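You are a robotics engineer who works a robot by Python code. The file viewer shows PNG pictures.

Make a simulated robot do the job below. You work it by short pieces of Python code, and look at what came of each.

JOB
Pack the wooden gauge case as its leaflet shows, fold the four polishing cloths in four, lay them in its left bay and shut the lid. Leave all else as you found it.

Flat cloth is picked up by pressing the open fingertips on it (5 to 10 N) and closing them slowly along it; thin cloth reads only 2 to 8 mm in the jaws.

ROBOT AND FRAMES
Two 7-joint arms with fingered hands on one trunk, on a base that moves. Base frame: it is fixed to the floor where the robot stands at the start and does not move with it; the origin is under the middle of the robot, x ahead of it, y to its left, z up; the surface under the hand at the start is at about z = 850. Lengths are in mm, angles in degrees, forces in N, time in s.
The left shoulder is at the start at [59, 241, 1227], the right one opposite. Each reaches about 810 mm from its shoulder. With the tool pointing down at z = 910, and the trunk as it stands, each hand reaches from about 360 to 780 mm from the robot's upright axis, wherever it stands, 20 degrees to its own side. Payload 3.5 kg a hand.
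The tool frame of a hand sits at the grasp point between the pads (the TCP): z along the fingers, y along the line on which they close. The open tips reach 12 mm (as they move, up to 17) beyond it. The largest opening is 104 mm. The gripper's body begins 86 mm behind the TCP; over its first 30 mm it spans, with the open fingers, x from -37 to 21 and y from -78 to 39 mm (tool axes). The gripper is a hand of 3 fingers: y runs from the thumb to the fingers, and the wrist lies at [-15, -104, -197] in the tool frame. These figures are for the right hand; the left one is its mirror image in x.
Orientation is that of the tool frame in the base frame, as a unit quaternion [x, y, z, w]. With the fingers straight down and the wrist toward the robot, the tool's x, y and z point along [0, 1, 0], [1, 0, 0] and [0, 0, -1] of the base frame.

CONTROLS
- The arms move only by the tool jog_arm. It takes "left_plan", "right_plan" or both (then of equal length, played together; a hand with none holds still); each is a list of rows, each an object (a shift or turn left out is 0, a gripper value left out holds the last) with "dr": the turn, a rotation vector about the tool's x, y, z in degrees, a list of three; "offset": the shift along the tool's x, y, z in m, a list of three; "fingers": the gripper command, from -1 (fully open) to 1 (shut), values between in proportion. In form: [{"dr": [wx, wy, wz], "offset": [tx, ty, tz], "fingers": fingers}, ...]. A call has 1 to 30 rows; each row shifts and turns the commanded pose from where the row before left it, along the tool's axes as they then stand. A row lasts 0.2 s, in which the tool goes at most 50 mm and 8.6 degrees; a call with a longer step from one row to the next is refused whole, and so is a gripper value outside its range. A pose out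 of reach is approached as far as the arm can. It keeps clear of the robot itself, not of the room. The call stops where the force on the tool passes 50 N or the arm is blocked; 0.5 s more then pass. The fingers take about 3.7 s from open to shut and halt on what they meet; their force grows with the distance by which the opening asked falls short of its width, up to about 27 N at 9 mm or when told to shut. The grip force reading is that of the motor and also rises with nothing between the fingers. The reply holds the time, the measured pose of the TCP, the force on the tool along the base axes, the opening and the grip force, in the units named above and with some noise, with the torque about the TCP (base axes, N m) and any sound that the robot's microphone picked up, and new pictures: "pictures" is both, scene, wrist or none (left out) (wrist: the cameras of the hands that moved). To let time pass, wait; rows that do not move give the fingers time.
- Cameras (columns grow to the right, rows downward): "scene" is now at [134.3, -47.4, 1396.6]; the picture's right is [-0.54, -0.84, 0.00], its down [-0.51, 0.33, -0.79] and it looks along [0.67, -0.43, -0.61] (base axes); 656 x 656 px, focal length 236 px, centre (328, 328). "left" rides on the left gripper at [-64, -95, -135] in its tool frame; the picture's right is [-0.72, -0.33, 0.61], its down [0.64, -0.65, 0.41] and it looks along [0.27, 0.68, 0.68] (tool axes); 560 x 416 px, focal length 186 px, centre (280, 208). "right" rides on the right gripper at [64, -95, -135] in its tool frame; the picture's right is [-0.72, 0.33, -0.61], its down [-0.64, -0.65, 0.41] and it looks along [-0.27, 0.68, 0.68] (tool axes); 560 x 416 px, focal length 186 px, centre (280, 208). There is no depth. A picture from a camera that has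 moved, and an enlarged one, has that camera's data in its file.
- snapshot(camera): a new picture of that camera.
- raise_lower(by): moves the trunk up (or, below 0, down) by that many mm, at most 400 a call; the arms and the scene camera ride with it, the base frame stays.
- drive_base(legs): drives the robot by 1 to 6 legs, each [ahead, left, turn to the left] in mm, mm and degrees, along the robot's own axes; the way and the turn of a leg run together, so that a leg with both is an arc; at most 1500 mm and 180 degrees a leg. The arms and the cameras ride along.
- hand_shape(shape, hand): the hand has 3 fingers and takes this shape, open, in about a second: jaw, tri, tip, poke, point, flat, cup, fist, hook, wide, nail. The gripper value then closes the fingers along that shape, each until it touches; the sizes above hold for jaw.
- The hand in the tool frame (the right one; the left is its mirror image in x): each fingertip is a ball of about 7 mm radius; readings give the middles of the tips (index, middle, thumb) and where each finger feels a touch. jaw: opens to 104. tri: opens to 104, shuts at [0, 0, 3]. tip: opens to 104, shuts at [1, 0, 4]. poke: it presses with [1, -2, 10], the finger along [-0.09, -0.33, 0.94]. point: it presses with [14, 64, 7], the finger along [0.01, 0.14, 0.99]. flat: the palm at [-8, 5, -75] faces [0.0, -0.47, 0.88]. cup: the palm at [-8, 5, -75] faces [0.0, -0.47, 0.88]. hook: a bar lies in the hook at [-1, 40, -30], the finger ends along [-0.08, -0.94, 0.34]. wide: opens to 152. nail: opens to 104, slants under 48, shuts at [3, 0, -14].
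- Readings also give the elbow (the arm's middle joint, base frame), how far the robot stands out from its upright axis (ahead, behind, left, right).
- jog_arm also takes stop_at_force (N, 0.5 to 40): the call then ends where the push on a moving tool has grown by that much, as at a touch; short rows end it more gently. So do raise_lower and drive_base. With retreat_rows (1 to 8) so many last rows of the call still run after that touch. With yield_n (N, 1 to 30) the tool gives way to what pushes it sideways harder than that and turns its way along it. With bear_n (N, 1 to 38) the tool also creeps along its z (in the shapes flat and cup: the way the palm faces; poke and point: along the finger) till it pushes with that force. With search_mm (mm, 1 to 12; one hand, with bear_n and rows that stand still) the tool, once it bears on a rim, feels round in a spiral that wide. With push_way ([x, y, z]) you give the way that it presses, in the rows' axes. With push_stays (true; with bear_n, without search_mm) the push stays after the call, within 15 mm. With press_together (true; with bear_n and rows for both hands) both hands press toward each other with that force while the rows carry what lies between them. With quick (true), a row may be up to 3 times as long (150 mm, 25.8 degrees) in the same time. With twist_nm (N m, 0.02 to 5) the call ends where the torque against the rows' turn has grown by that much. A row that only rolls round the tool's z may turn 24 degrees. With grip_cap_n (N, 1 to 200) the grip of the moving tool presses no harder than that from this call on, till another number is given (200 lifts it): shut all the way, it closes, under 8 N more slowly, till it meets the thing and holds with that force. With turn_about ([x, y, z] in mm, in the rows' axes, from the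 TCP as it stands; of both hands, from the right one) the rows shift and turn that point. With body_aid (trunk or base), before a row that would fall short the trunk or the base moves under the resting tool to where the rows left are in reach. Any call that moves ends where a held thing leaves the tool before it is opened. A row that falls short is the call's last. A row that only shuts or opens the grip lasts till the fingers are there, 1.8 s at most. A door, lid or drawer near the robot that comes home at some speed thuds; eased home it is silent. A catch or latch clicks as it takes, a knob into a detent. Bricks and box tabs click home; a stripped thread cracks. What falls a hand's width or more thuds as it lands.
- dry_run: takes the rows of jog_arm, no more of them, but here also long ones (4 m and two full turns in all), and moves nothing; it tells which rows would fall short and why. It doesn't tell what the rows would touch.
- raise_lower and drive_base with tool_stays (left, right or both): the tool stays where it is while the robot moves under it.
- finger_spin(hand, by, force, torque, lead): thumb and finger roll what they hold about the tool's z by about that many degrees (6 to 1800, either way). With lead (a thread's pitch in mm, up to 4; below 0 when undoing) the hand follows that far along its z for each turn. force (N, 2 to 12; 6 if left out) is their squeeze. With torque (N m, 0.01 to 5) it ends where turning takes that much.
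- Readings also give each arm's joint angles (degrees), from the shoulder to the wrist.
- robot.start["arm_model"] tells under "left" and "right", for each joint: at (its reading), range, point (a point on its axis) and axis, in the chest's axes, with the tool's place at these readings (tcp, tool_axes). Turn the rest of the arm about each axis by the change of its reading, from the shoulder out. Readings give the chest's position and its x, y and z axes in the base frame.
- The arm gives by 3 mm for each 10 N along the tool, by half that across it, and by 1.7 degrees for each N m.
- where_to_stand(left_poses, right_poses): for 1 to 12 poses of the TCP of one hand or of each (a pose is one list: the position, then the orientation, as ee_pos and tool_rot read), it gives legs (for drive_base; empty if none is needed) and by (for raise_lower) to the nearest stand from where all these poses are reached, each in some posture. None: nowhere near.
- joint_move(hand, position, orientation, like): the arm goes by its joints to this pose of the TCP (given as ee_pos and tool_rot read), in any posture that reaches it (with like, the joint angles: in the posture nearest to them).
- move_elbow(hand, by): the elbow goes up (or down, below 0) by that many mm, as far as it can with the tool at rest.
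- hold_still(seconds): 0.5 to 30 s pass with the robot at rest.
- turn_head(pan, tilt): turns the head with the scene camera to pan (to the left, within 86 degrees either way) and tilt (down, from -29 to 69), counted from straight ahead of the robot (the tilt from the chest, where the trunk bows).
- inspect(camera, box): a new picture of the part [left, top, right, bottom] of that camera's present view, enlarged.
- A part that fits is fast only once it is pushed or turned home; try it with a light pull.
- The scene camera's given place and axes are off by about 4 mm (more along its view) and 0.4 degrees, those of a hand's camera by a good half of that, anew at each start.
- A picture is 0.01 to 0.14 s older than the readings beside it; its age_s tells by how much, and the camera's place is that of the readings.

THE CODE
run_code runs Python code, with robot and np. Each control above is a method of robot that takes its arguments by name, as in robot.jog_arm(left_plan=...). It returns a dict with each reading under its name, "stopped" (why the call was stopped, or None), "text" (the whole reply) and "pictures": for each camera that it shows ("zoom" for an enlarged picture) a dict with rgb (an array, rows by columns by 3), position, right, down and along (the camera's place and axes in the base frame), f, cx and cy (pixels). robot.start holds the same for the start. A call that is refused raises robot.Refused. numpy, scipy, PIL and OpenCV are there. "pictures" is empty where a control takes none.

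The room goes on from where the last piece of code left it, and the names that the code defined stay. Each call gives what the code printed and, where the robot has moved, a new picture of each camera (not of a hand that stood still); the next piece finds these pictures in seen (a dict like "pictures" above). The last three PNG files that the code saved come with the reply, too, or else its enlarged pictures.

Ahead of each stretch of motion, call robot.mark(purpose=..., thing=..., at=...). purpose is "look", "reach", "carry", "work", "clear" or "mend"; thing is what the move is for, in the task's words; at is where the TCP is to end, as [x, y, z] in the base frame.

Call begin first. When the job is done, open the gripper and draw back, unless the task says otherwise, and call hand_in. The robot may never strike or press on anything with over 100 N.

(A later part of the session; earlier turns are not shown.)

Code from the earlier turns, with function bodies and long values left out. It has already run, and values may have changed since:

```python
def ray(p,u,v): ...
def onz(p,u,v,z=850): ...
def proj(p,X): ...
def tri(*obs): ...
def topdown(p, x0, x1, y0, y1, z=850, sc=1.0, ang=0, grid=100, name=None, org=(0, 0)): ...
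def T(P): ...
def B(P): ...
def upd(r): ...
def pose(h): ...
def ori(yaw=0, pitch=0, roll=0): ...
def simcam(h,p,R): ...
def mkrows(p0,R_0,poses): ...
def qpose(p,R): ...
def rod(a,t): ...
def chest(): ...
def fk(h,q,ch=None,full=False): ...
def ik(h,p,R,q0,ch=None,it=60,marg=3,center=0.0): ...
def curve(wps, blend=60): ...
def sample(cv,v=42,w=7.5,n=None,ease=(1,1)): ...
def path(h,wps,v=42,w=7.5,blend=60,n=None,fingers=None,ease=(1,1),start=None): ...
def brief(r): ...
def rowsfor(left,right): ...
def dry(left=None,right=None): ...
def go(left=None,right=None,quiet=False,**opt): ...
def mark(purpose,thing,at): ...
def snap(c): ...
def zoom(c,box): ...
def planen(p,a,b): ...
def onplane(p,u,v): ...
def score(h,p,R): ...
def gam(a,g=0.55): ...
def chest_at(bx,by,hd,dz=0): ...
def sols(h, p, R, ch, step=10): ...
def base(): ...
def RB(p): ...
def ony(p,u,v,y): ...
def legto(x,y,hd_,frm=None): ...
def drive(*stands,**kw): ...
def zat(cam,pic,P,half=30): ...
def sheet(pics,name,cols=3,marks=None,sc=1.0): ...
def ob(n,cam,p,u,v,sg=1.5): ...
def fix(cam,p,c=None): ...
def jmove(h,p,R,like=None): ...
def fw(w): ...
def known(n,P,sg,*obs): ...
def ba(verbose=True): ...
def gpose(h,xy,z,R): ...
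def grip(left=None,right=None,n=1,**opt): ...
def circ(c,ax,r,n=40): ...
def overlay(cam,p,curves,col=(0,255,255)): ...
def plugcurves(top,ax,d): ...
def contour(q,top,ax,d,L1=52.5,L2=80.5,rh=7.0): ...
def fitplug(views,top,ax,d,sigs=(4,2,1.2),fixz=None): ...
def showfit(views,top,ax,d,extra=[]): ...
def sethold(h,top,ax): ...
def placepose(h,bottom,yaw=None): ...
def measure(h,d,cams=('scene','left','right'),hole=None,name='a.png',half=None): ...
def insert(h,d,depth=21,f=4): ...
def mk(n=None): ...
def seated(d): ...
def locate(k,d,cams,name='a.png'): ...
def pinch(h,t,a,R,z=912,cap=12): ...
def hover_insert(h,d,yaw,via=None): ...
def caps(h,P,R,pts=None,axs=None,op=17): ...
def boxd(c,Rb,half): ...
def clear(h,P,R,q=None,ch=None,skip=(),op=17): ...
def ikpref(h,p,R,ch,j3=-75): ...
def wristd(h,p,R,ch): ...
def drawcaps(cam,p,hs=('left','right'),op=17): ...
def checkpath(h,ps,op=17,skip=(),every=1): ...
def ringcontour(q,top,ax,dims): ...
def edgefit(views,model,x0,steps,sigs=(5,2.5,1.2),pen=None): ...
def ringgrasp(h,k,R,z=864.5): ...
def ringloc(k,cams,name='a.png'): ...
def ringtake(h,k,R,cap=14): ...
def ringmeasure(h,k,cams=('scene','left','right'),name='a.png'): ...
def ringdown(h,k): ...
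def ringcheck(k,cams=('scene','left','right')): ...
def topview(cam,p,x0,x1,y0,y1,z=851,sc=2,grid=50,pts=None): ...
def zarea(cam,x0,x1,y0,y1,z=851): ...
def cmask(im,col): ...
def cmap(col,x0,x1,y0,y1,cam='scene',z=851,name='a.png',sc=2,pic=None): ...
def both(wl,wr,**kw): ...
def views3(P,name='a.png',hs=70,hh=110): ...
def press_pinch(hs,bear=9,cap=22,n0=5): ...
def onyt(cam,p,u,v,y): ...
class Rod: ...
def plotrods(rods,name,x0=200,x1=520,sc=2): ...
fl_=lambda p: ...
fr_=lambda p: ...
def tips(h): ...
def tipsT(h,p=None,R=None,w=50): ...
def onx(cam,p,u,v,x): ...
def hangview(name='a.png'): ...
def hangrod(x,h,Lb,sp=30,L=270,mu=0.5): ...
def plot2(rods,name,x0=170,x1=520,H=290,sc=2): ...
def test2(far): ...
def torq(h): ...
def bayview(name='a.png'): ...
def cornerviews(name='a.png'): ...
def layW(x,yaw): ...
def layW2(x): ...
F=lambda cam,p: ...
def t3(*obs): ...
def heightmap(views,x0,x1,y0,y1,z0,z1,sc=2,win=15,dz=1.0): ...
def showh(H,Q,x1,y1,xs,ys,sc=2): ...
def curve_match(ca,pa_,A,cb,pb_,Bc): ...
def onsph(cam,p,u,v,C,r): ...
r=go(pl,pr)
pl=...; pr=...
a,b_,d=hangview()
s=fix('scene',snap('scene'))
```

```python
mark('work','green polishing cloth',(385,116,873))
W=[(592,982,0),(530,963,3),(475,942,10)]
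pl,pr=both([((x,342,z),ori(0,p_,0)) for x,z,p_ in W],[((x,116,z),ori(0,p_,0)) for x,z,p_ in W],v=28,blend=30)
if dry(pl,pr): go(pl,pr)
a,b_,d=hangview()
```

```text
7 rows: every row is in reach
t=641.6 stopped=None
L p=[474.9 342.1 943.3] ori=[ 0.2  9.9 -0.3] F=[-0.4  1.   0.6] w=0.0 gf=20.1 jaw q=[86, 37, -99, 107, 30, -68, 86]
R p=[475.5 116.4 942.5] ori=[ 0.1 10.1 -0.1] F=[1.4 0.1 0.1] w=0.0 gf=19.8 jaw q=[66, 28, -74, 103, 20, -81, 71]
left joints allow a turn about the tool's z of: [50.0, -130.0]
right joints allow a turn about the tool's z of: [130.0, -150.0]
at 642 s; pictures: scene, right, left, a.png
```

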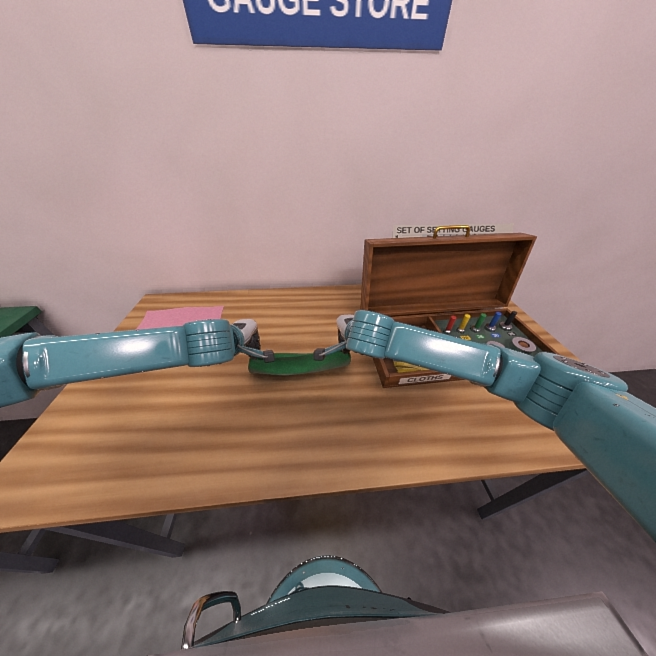

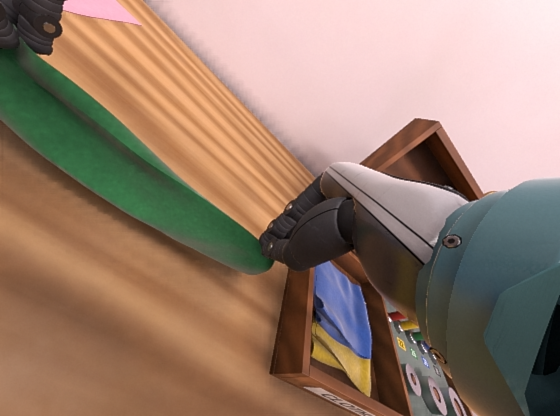

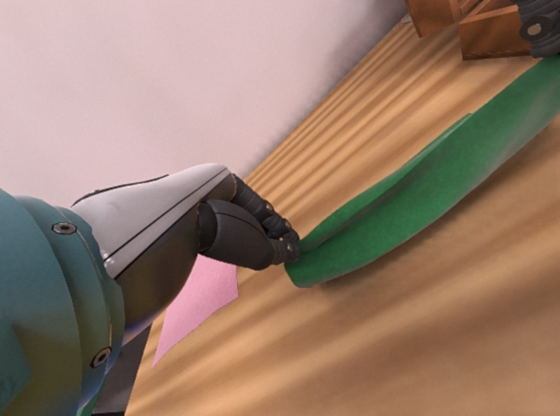

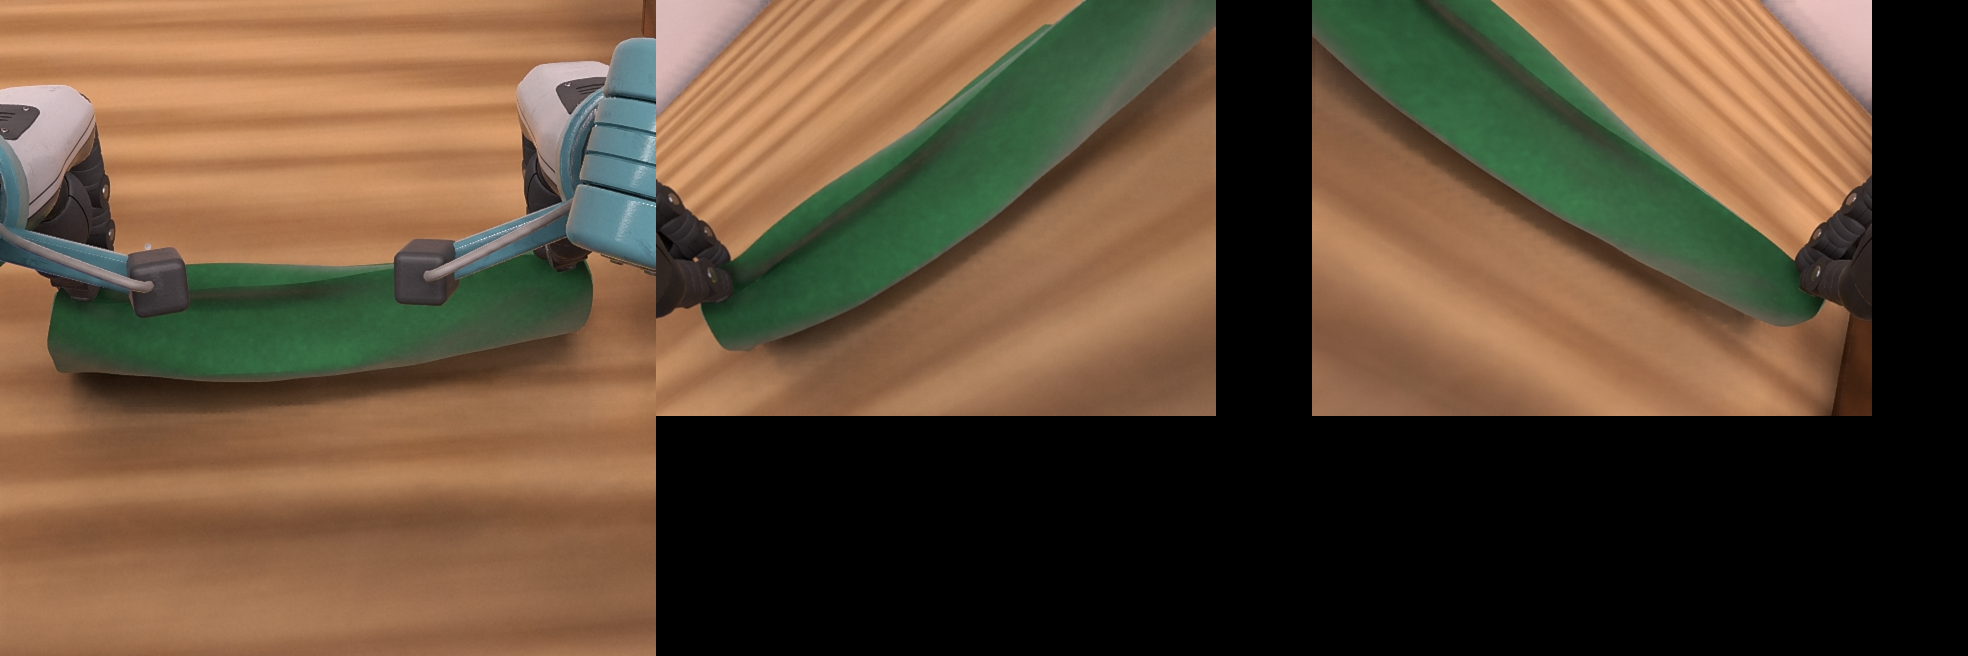

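```python
W=[(438,912,22),(408,886,32),(385,875,37)]
pl,pr=both([((x,342,z),ori(0,p_,0)) for x,z,p_ in W],[((x,116,z),ori(0,p_,0)) for x,z,p_ in W],v=22,w=6,blend=30)
checkpath('left',pl,op=10,skip=[('index','table')]);checkpath('right',pr,op=10,skip=[('index','table')])
if dry(pl,pr): go(pl,pr)
C,P_,p=cmap('green',320,570,60,400)
sheet([snap('left'),snap('right')],'b.png',2)
```

```text
((0.4, 'thumb/table'), np.float64(0.0)) max ik err 0.0 [  65.   38. -113.  119.  -29.  -89.  111.]
((0.4, 'thumb/table'), np.float64(0.0)) max ik err 0.0 [ 46.  32. -91. 115. -35. -85.  95.]
7 rows: every row is in reach
t=643.6 stopped=None
L p=[384.5 342.3 874.6] ori=[-0.3 36.9  0.5] F=[-1.4  2.4  0.6] w=0.0 gf=20.0 jaw q=[65, 38, -113, 119, -28, -89, 111]
R p=[385.1 115.5 875.3] ori=[-0.  37.  -0.1] F=[ 1.8 -0.1 -0.1] w=0.0 gf=19.4 jaw q=[47, 32, -92, 115, -34, -86, 96]
left joints allow a turn about the tool's z of: [100.0, -110.0]
right joints allow a turn about the tool's z of: [100.0, -120.0]
green area 30622 {'FL': [511.0, 367.0], 'FR': [515.0, 103.0], 'NL': [380.0, 339.0], 'NR': [388.0, 124.0]}
at 644 s; pictures: scene, right, left, a.png, b.png
```

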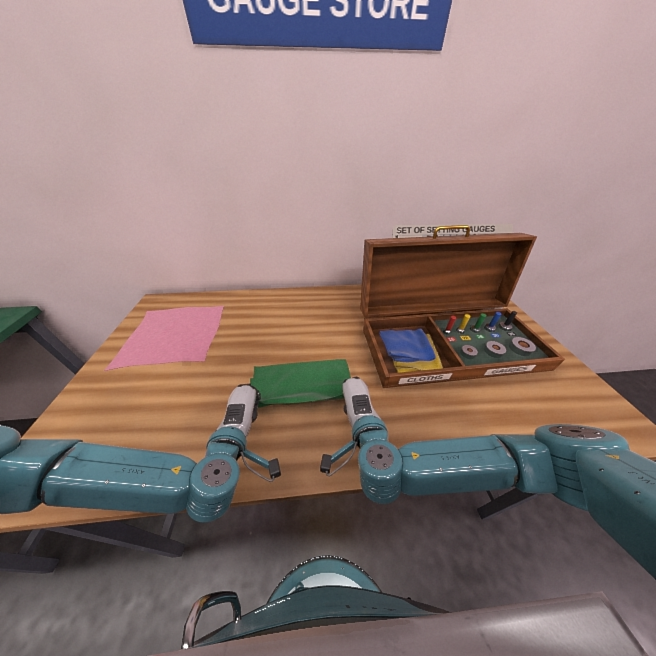

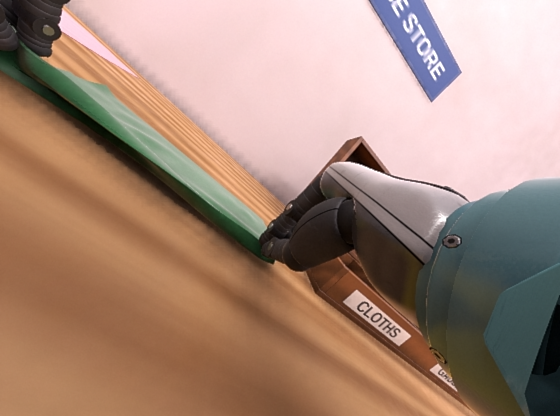

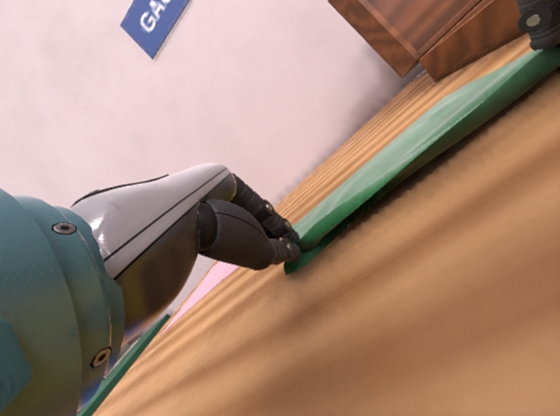

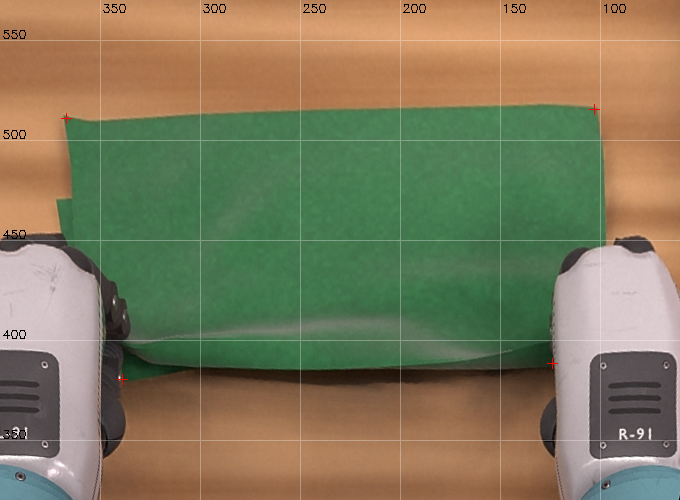

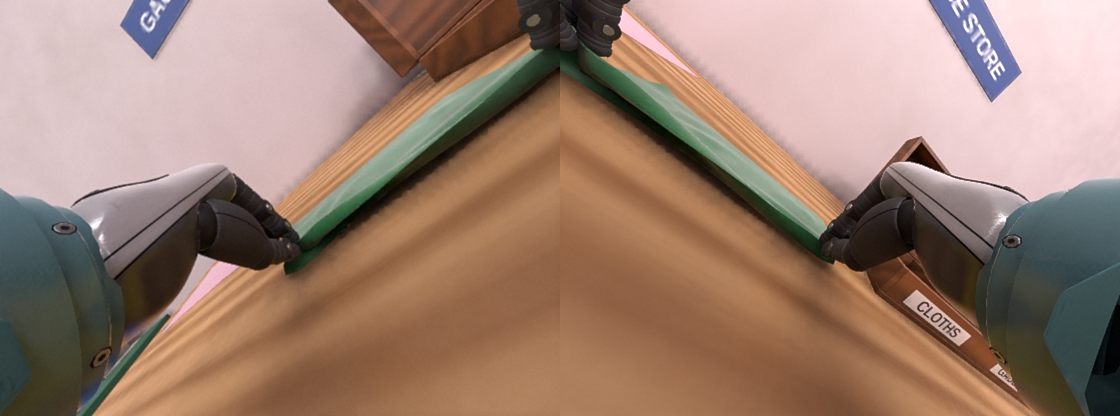

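```python
mark('mend','green polishing cloth',(300,116,1003))
W=[(380,935,18),(345,995,2),(300,1004,-6)]
pl,pr=both([((x,342,z),ori(0,p_,0)) for x,z,p_ in W],[((x,116,z),ori(0,p_,0)) for x,z,p_ in W],v=26,w=7,blend=40)
if dry(pl,pr): go(pl,pr)
upd(robot.hold_still(seconds=1))
s=fix('scene',snap('scene'))
a=zat('scene',s,(300,229,930),85);b_=zoom('left',[260,60,560,323]);d=zoom('right',[0,60,300,323])
sheet([a,b_,d],'a.png',3)
```

```text
9 rows: every row is in reach
t=645.8 stopped=None
L p=[ 300.2  343.  1003.7] ori=[-0.2 -5.9  0.1] F=[1.1 0.1 0.3] w=0.0 gf=19.7 jaw q=[89, 45, -87, 139, 54, -94, 92]
R p=[ 300.3  115.4 1003.9] ori=[ 0.1 -6.  -0.3] F=[ 1.4  0.  -0.2] w=0.0 gf=20.3 jaw q=[69, 30, -68, 134, 45, -112, 85]
left joints allow a turn about the tool's z of: [250.0, -80.0]
right joints allow a turn about the tool's z of: [80.0, -250.0]
at 647 s; pictures: scene, right, left, a.png
```

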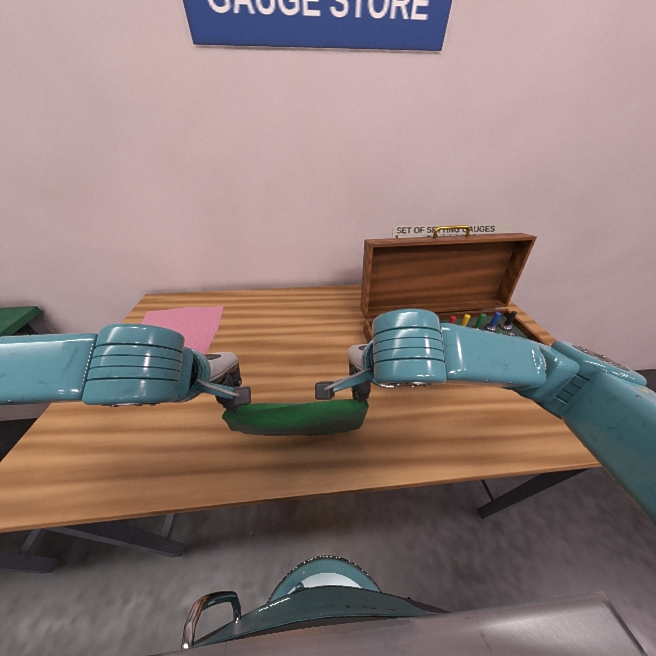

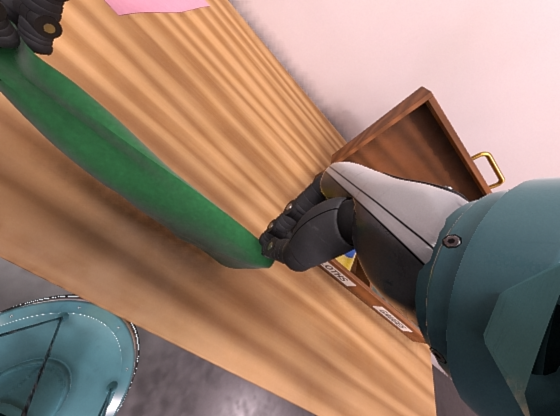

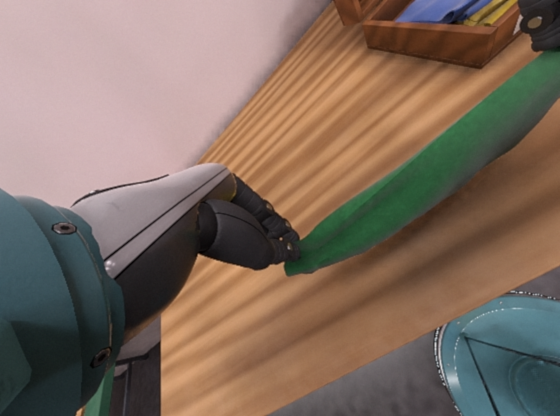

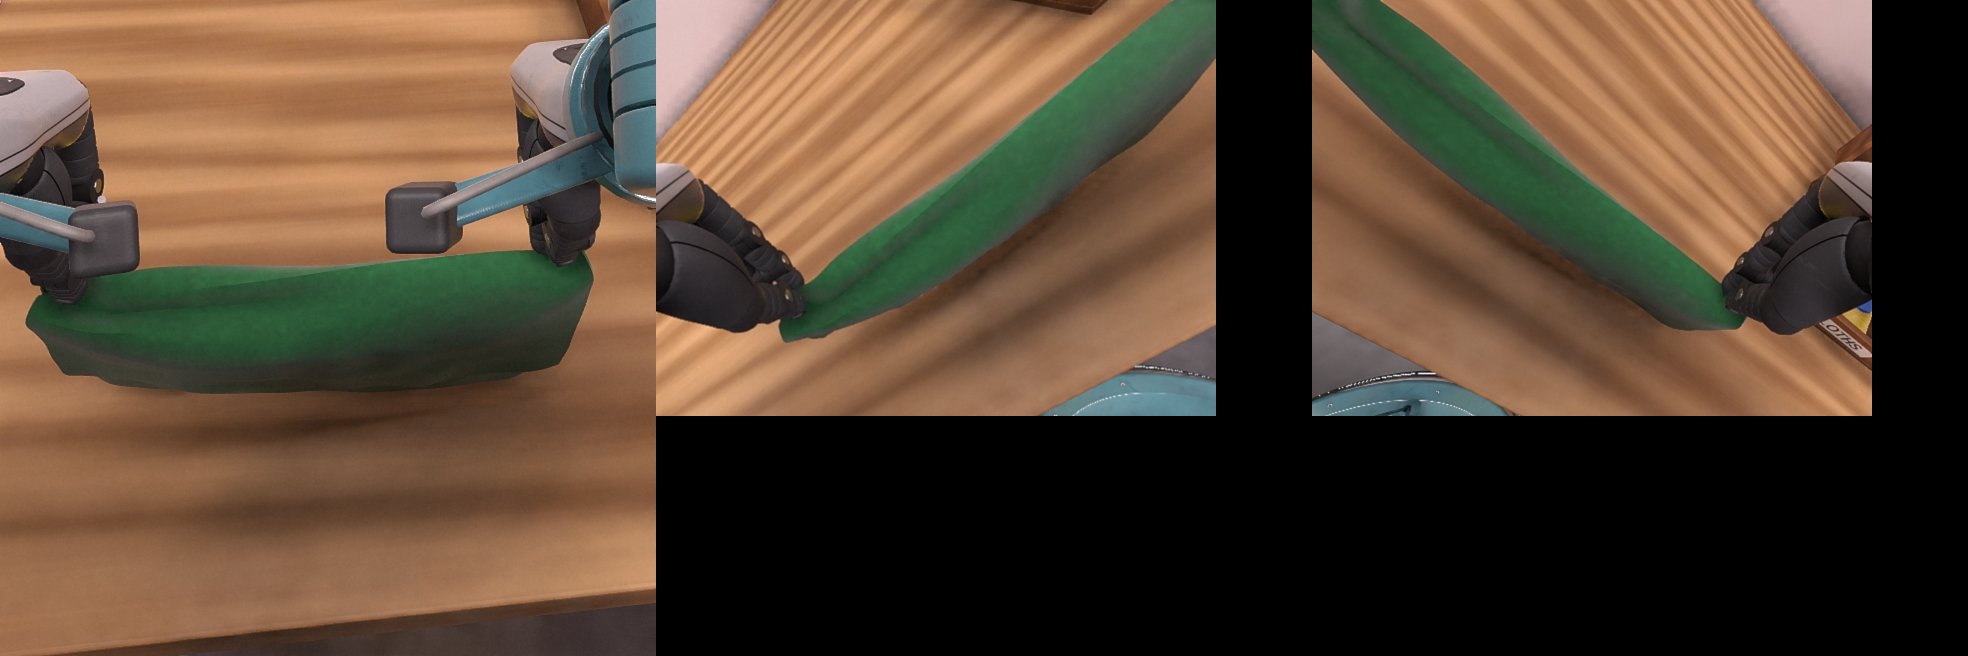

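```python
mark('mend','green polishing cloth',(505,116,873))
W=[(310,982,-6),(370,962,-8),(425,938,-10)]
pl,pr=both([((x,342,z),ori(0,p_,0)) for x,z,p_ in W],[((x,116,z),ori(0,p_,0)) for x,z,p_ in W],v=26,blend=30)
if dry(pl,pr): go(pl,pr)
C,P_,p=cmap('green',290,560,60,400)
sheet([snap('left'),snap('right')],'b.png',2)
```

```text
8 rows: every row is in reach
t=648.8 stopped=None
L p=[424.8 341.4 937.6] ori=[  0.1 -10.1  -0.1] F=[1.1 0.1 0.2] w=0.0 gf=20.3 jaw q=[84, 37, -90, 104, 54, -76, 72]
R p=[425.3 115.4 938. ] ori=[ -0.2 -10.2   0.2] F=[ 0.4 -0.  -0.2] w=0.0 gf=19.5 jaw q=[71, 27, -72, 101, 44, -89, 67]
left joints allow a turn about the tool's z of: [130.0, -120.0]
right joints allow a turn about the tool's z of: [110.0, -130.0]
green area 39857 {'FL': [488.0, 383.0], 'FR': [484.0, 87.0], 'NL': [355.0, 374.0], 'NR': [320.0, 115.0]}
at 649 s; pictures: scene, right, left, a.png, b.png
```

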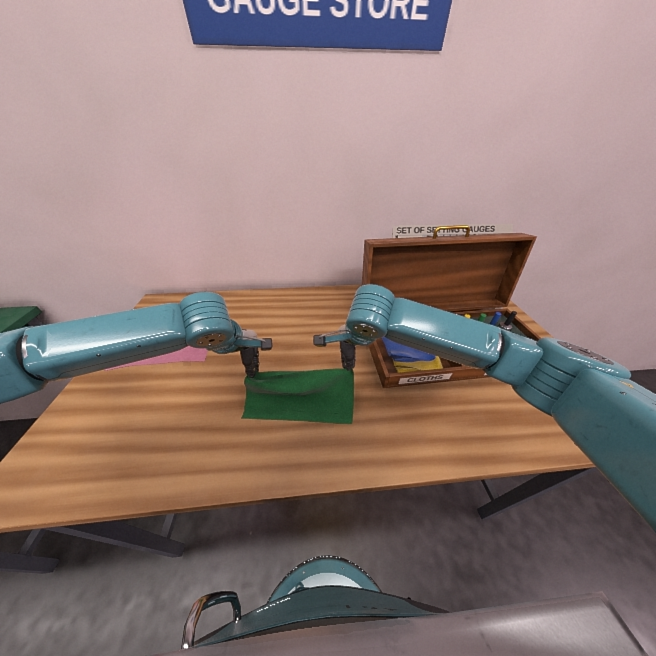

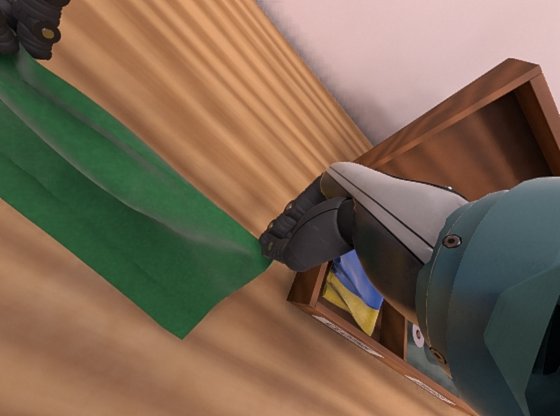

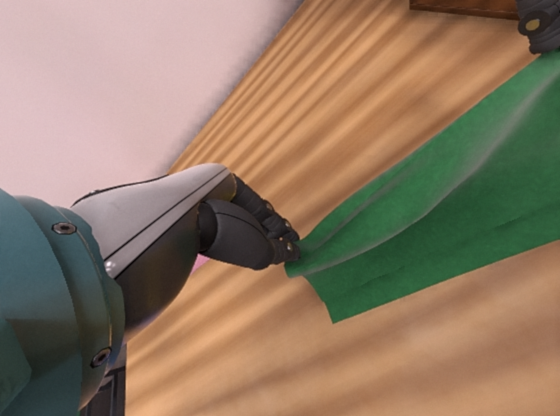

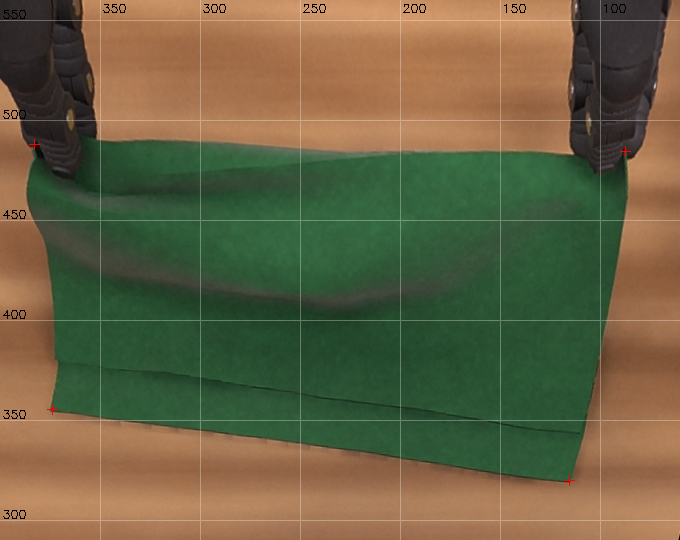

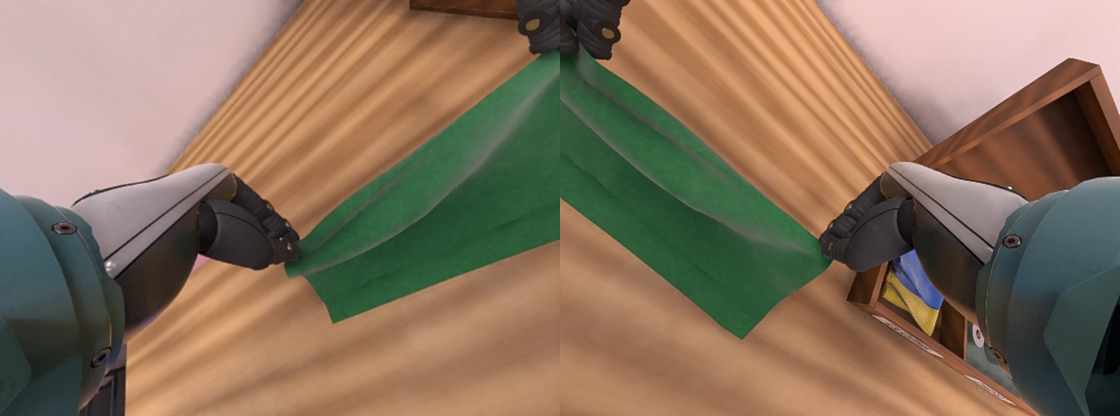

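```python
pl,pr=both([((412,342,968),ori(0,32,0))],[((400,116,972),ori(0,32,0))],v=12,w=7)
if dry(pl,pr): go(pl,pr)
C,P_,p=cmap('green',290,560,60,400)
sheet([snap('left'),snap('right')],'b.png',2)
```

```text
8 rows: every row is in reach
t=651.0 stopped=None
L p=[411.5 342.4 969. ] ori=[ 0.1 31.9 -0.3] F=[-1.6  2.1  0.2] w=0.0 gf=20.1 jaw q=[76, 43, -101, 130, -7, -87, 99]
R p=[399.4 116.3 971.7] ori=[ 0.1 32.2 -0.1] F=[ 1.4 -0.3  0.1] w=0.0 gf=19.8 jaw q=[62, 34, -88, 128, -12, -94, 87]
left joints allow a turn about the tool's z of: [90.0, -40.0]
right joints allow a turn about the tool's z of: [70.0, -100.0]
green area 32913 {'FL': [509.0, 373.0], 'FR': [491.0, 110.0], 'NL': [400.0, 376.0], 'NR': [380.0, 106.0]}
at 651 s; pictures: scene, right, left, a.png, b.png
```

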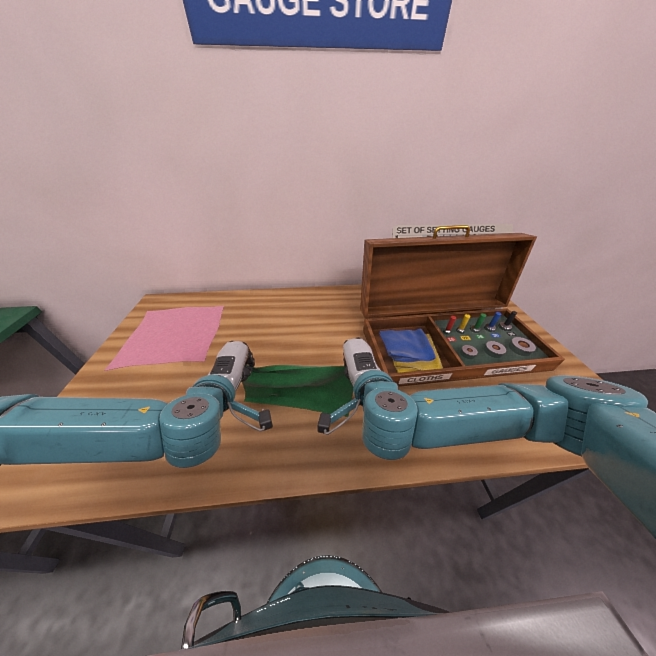

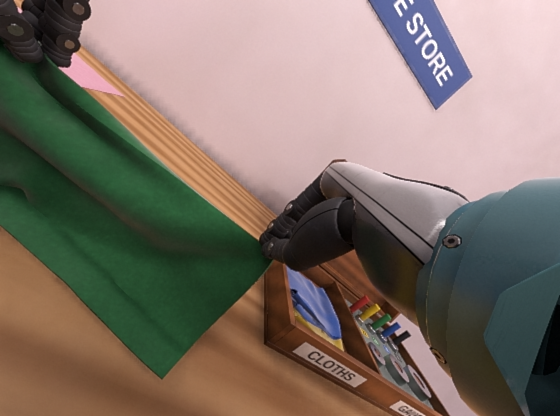

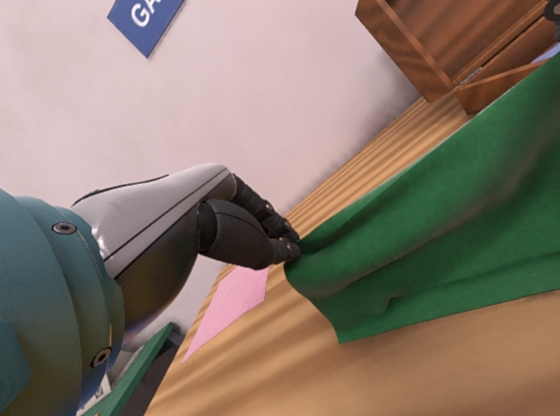

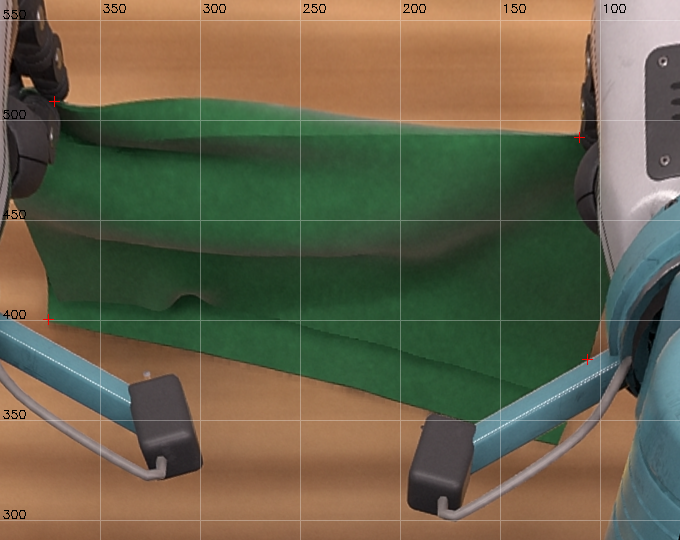

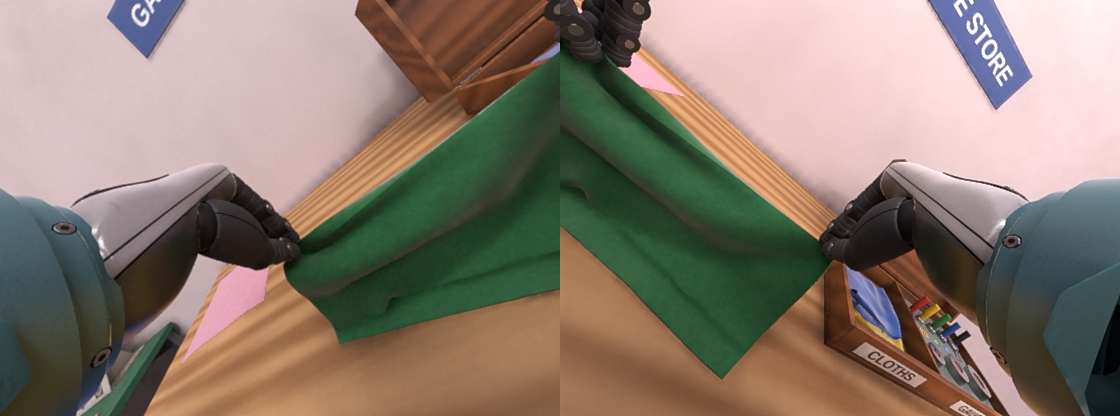

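```python
pl,pr=both([((408,342,970),ori(0,36,0))],[((392,117,994),ori(0,42,0))],v=8,w=5)
if dry(pl,pr): go(pl,pr)
s=fix('scene',snap('scene'))
a=zat('scene',s,(390,229,900),75)
sheet([a,snap('left'),snap('right')],'a.png',3)
```

```text
5 rows: every row is in reach
t=652.6 stopped=None
L p=[408.6 342.2 969.7] ori=[-0.  36.1  0.1] F=[-1.7  2.1  0.1] w=0.0 gf=20.5 jaw q=[74, 43, -103, 130, -14, -89, 100]
R p=[392.2 117.6 994.1] ori=[ 0.1 42.   0.1] F=[ 1.4 -0.4 -0.2] w=0.0 gf=19.9 jaw q=[61, 33, -92, 130, -25, -97, 89]
left joints allow a turn about the tool's z of: [90.0, -90.0]
right joints allow a turn about the tool's z of: [70.0, -110.0]
at 653 s; pictures: scene, right, left, a.png
```

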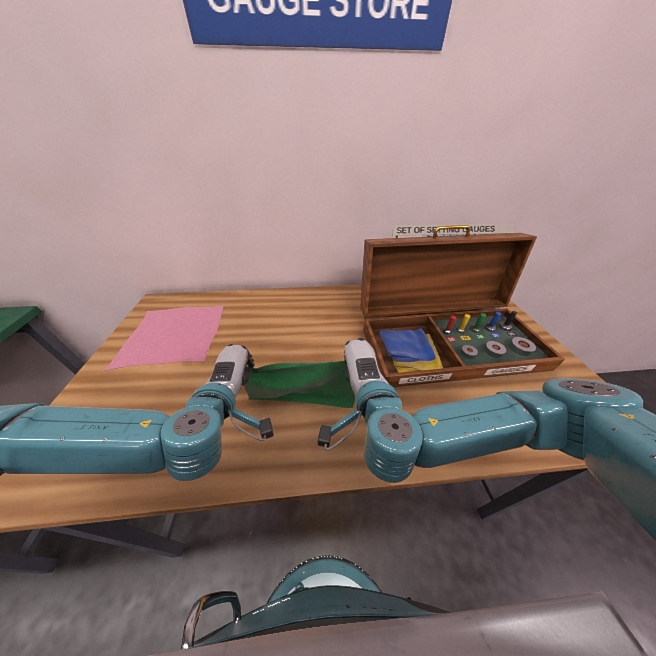

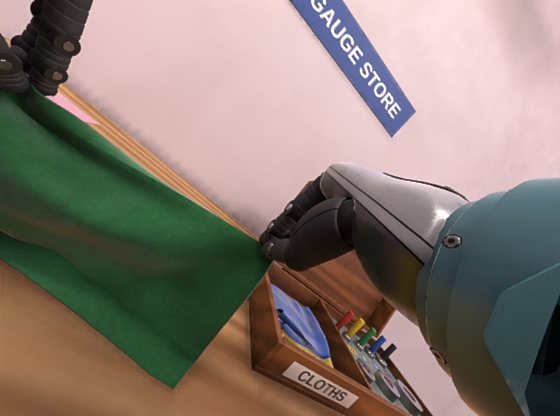

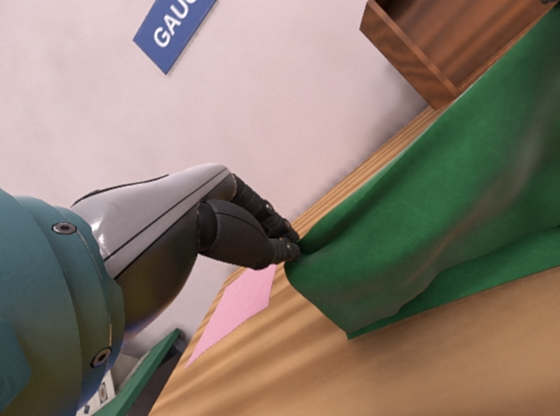

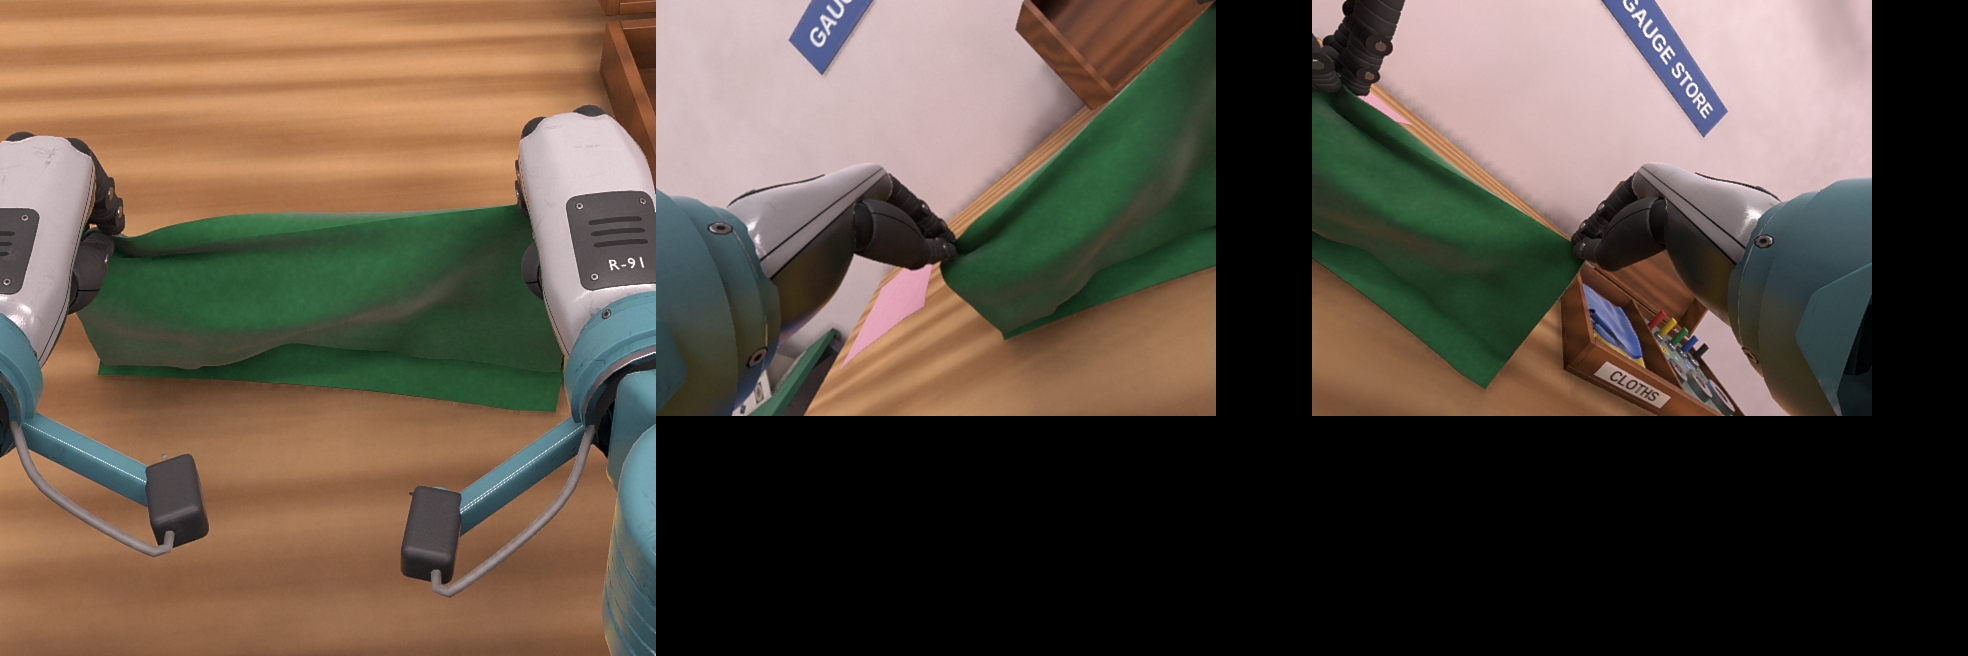

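```python
mark('work','green polishing cloth',(490,116,873))
WL=[(416,945,30),(438,915,10),(460,888,-10),(472,875,-22)];WR=[(410,965,32),(442,930,10),(473,895,-10),(490,874,-22)]
pl,pr=both([((x,342,z),ori(0,p_,0)) for x,z,p_ in WL],[((x,117,z),ori(0,p_,0)) for x,z,p_ in WR],v=20,w=7,blend=30)
checkpath('left',pl,op=10,skip=[('index','table')]);checkpath('right',pr,op=10,skip=[('index','table')])
if dry(pl,pr): go(pl,pr)
C,P_,p=cmap('green',310,560,60,400)
sheet([snap('left'),snap('right')],'b.png',2)
```

```text
((16.6, 'thumb/table'), np.float64(0.0)) max ik err 0.1 [ 83.  24. -94.  72.  69. -68.  53.]
((15.6, 'thumb/table'), np.float64(0.0)) max ik err 0.0 [ 74.  13. -75.  61.  55. -77.  47.]
12 rows: every row is in reach
t=655.8 stopped=None
L p=[471.2 341.4 875. ] ori=[ -0.1 -22.    0.1] F=[ 1.6 -0.4  0.5] w=0.0 gf=19.7 jaw q=[82, 24, -93, 73, 68, -69, 53]
R p=[489.8 116.4 874.6] ori=[  0.  -21.9  -0.2] F=[ 0.1 -0.2 -0.2] w=0.0 gf=20.0 jaw q=[73, 13, -73, 61, 54, -78, 46]
left joints allow a turn about the tool's z of: [70.0, -60.0]
right joints allow a turn about the tool's z of: [50.0, -60.0]
green area 28102 {'FL': [486.0, 360.0], 'FR': [501.0, 100.0], 'NL': [390.0, 362.0], 'NR': [363.0, 110.0]}
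at 656 s; pictures: scene, right, left, a.png, b.png
```

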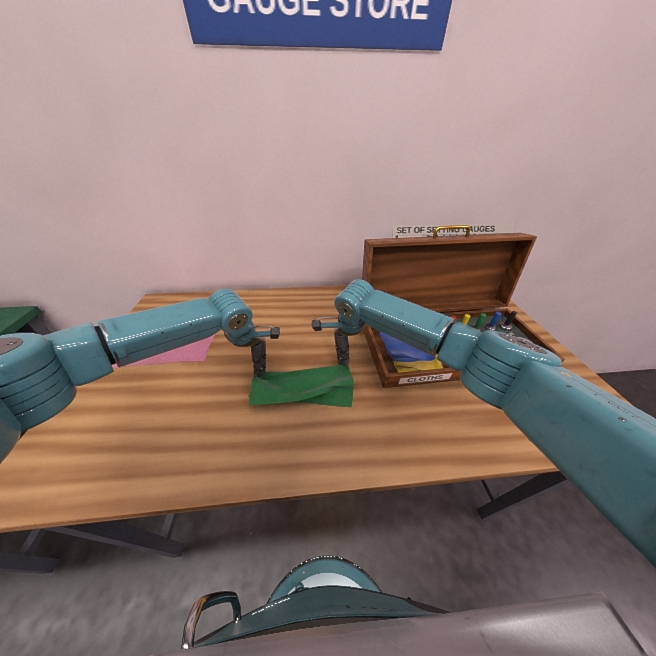

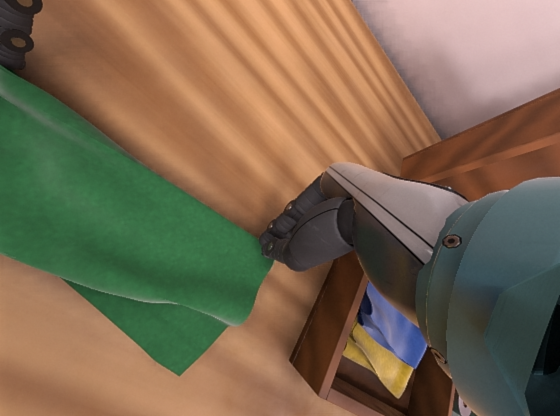

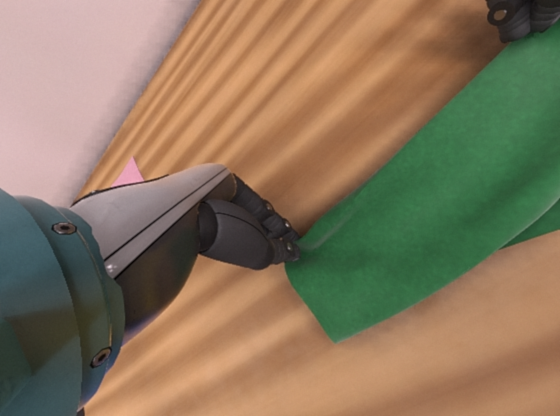

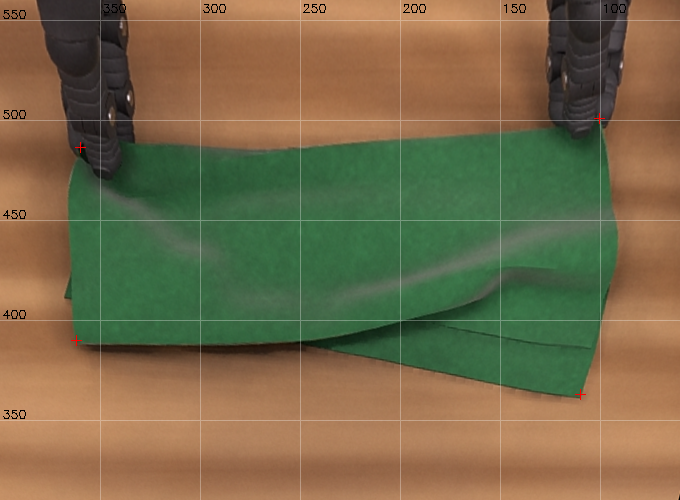

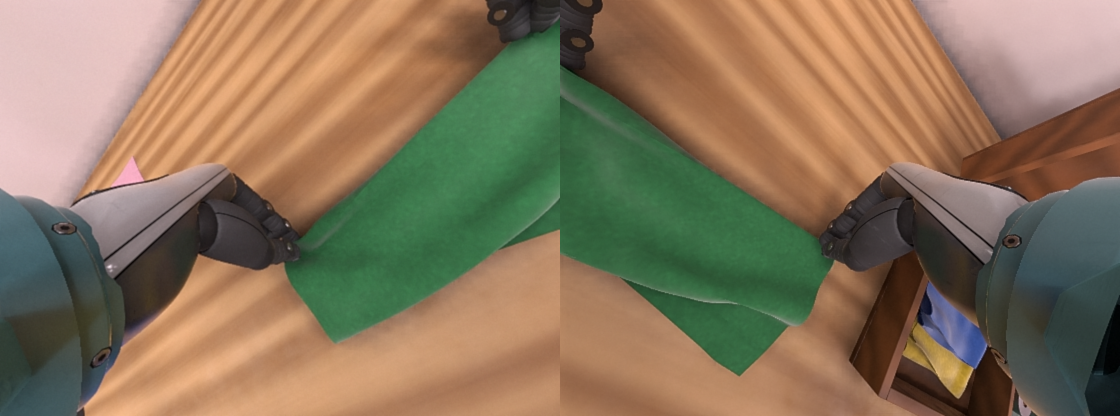

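```python
mark('mend','green polishing cloth',(538,338,878))
pl,pr=both([((505,341,888),ori(0,-20,0)),((538,337,882),ori(-8,-20,0))],[((495,117,880),ori(0,-22,0)),((500,117,878),ori(-8,-20,0))],v=16,w=6,blend=20)
print([round(np.linalg.norm(a[0]-b[0])) for a,b in zip(pl,pr)])
if dry(pl,pr): go(pl,pr)
C,P_,p=cmap('green',310,580,60,400)
sheet([snap('left'),snap('right')],'b.png',2)
```

```text
[225, 224, 224, 224, 223, 223, 223]
7 rows: every row is in reach
t=657.7 stopped=None
L p=[538.6 337.8 881.9] ori=[ -7.7 -20.1  -0.2] F=[ 1.1 -0.1  0.1] w=0.0 gf=20.0 jaw q=[82, 12, -88, 44, 74, -64, 27]
R p=[500.  117.  877.7] ori=[ -8.  -20.3   0.3] F=[-0.1 -0.2 -0.4] w=0.0 gf=19.7 jaw q=[73, 12, -72, 60, 51, -79, 54]
left joints allow a turn about the tool's z of: [30.0, -40.0]
right joints allow a turn about the tool's z of: [40.0, -60.0]
green area 36803 {'FL': [564.0, 360.0], 'FR': [513.0, 102.0], 'NL': [438.0, 387.0], 'NR': [364.0, 134.0]}
at 658 s; pictures: scene, right, left, a.png, b.png
```

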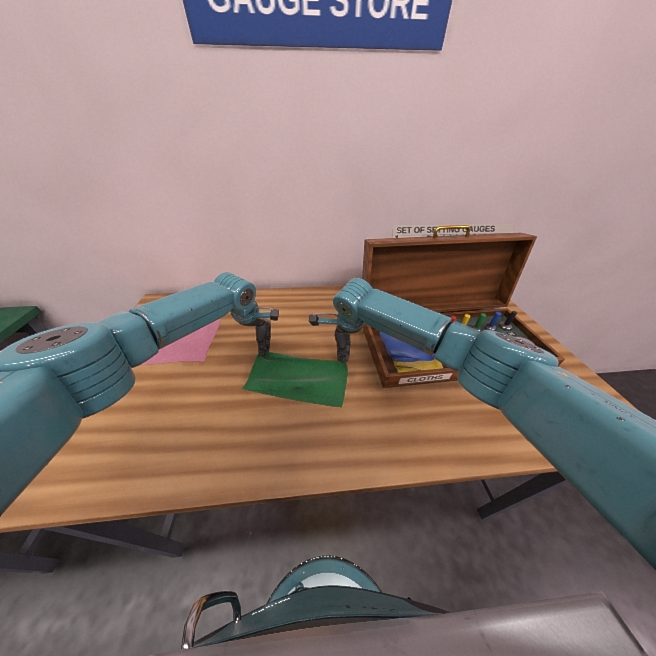

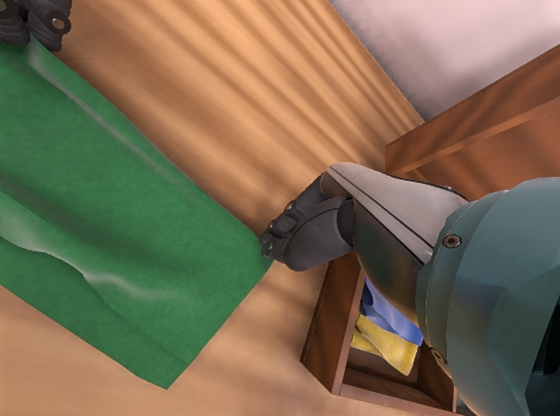

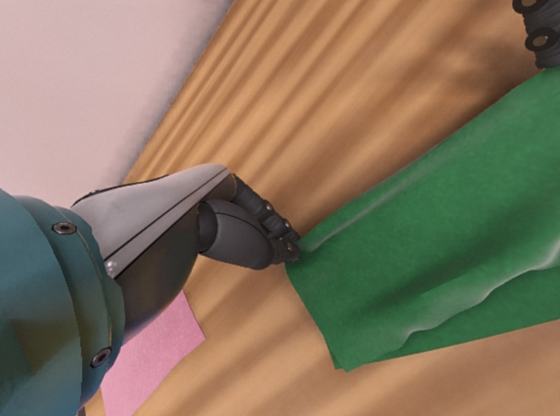

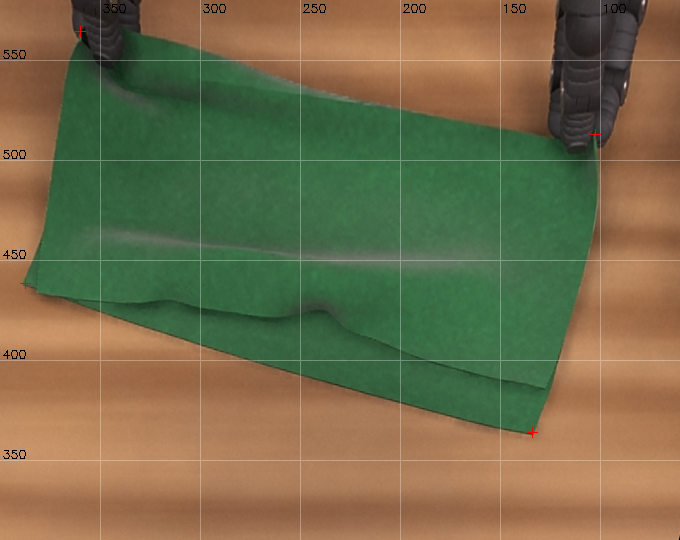

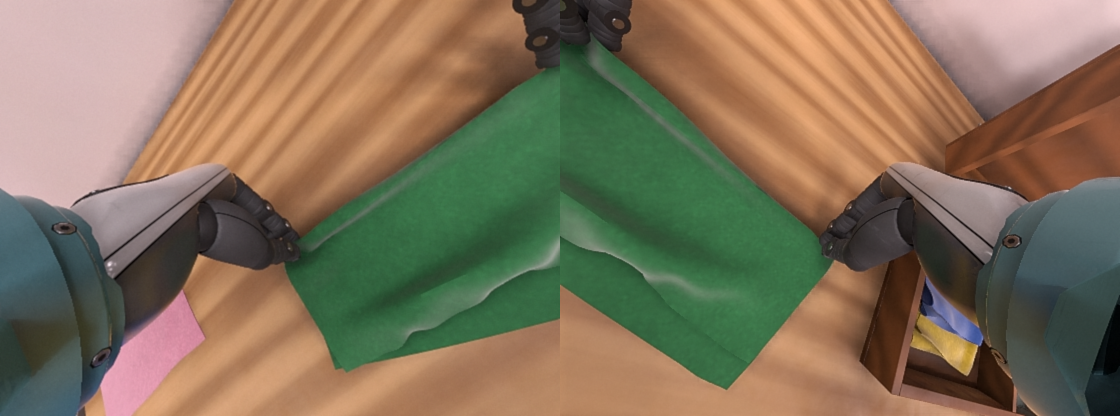

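```python
mark('clear','green polishing cloth',(490,125,935))
grip(fw(24),fw(24))
pl,pr=both([((540,339,915),ori(-8,-12,0)),((490,350,945),ori(-35,0,0))],[((502,115,912),ori(-8,-12,0)),((490,110,945),ori(25,0,0))],v=26,w=8,blend=25)
if dry(pl,pr): go(pl,pr,quiet=True)
C,P_,p=cmap('green',330,600,70,410)
sheet([snap('left'),snap('right')],'b.png',2)
```

```text
t=658.9 stopped=None
L p=[538.6 337.9 881.9] ori=[ -7.6 -20.   -0.2] F=[ 1.1 -0.   0.2] w=23.6 gf=0.1 jaw q=[82, 12, -88, 44, 74, -64, 28]
R p=[500.  117.  877.6] ori=[ -8.  -20.3   0.3] F=[-0.  -0.2 -0.4] w=22.4 gf=0.0 jaw q=[73, 12, -72, 60, 51, -79, 54]
left_mean force: [0.94, -0.51, 0.26]
right_mean force: [-0.14, -0.25, -0.26]
left joints allow a turn about the tool's z of: [30.0, -40.0]
right joints allow a turn about the tool's z of: [40.0, -60.0]
8 rows: every row is in reach
green area 36149 {'FL': [566.0, 355.0], 'FR': [506.0, 97.0], 'NL': [439.0, 388.0], 'NR': [365.0, 135.0]}
at 661 s; pictures: scene, right, left, a.png, b.png
```

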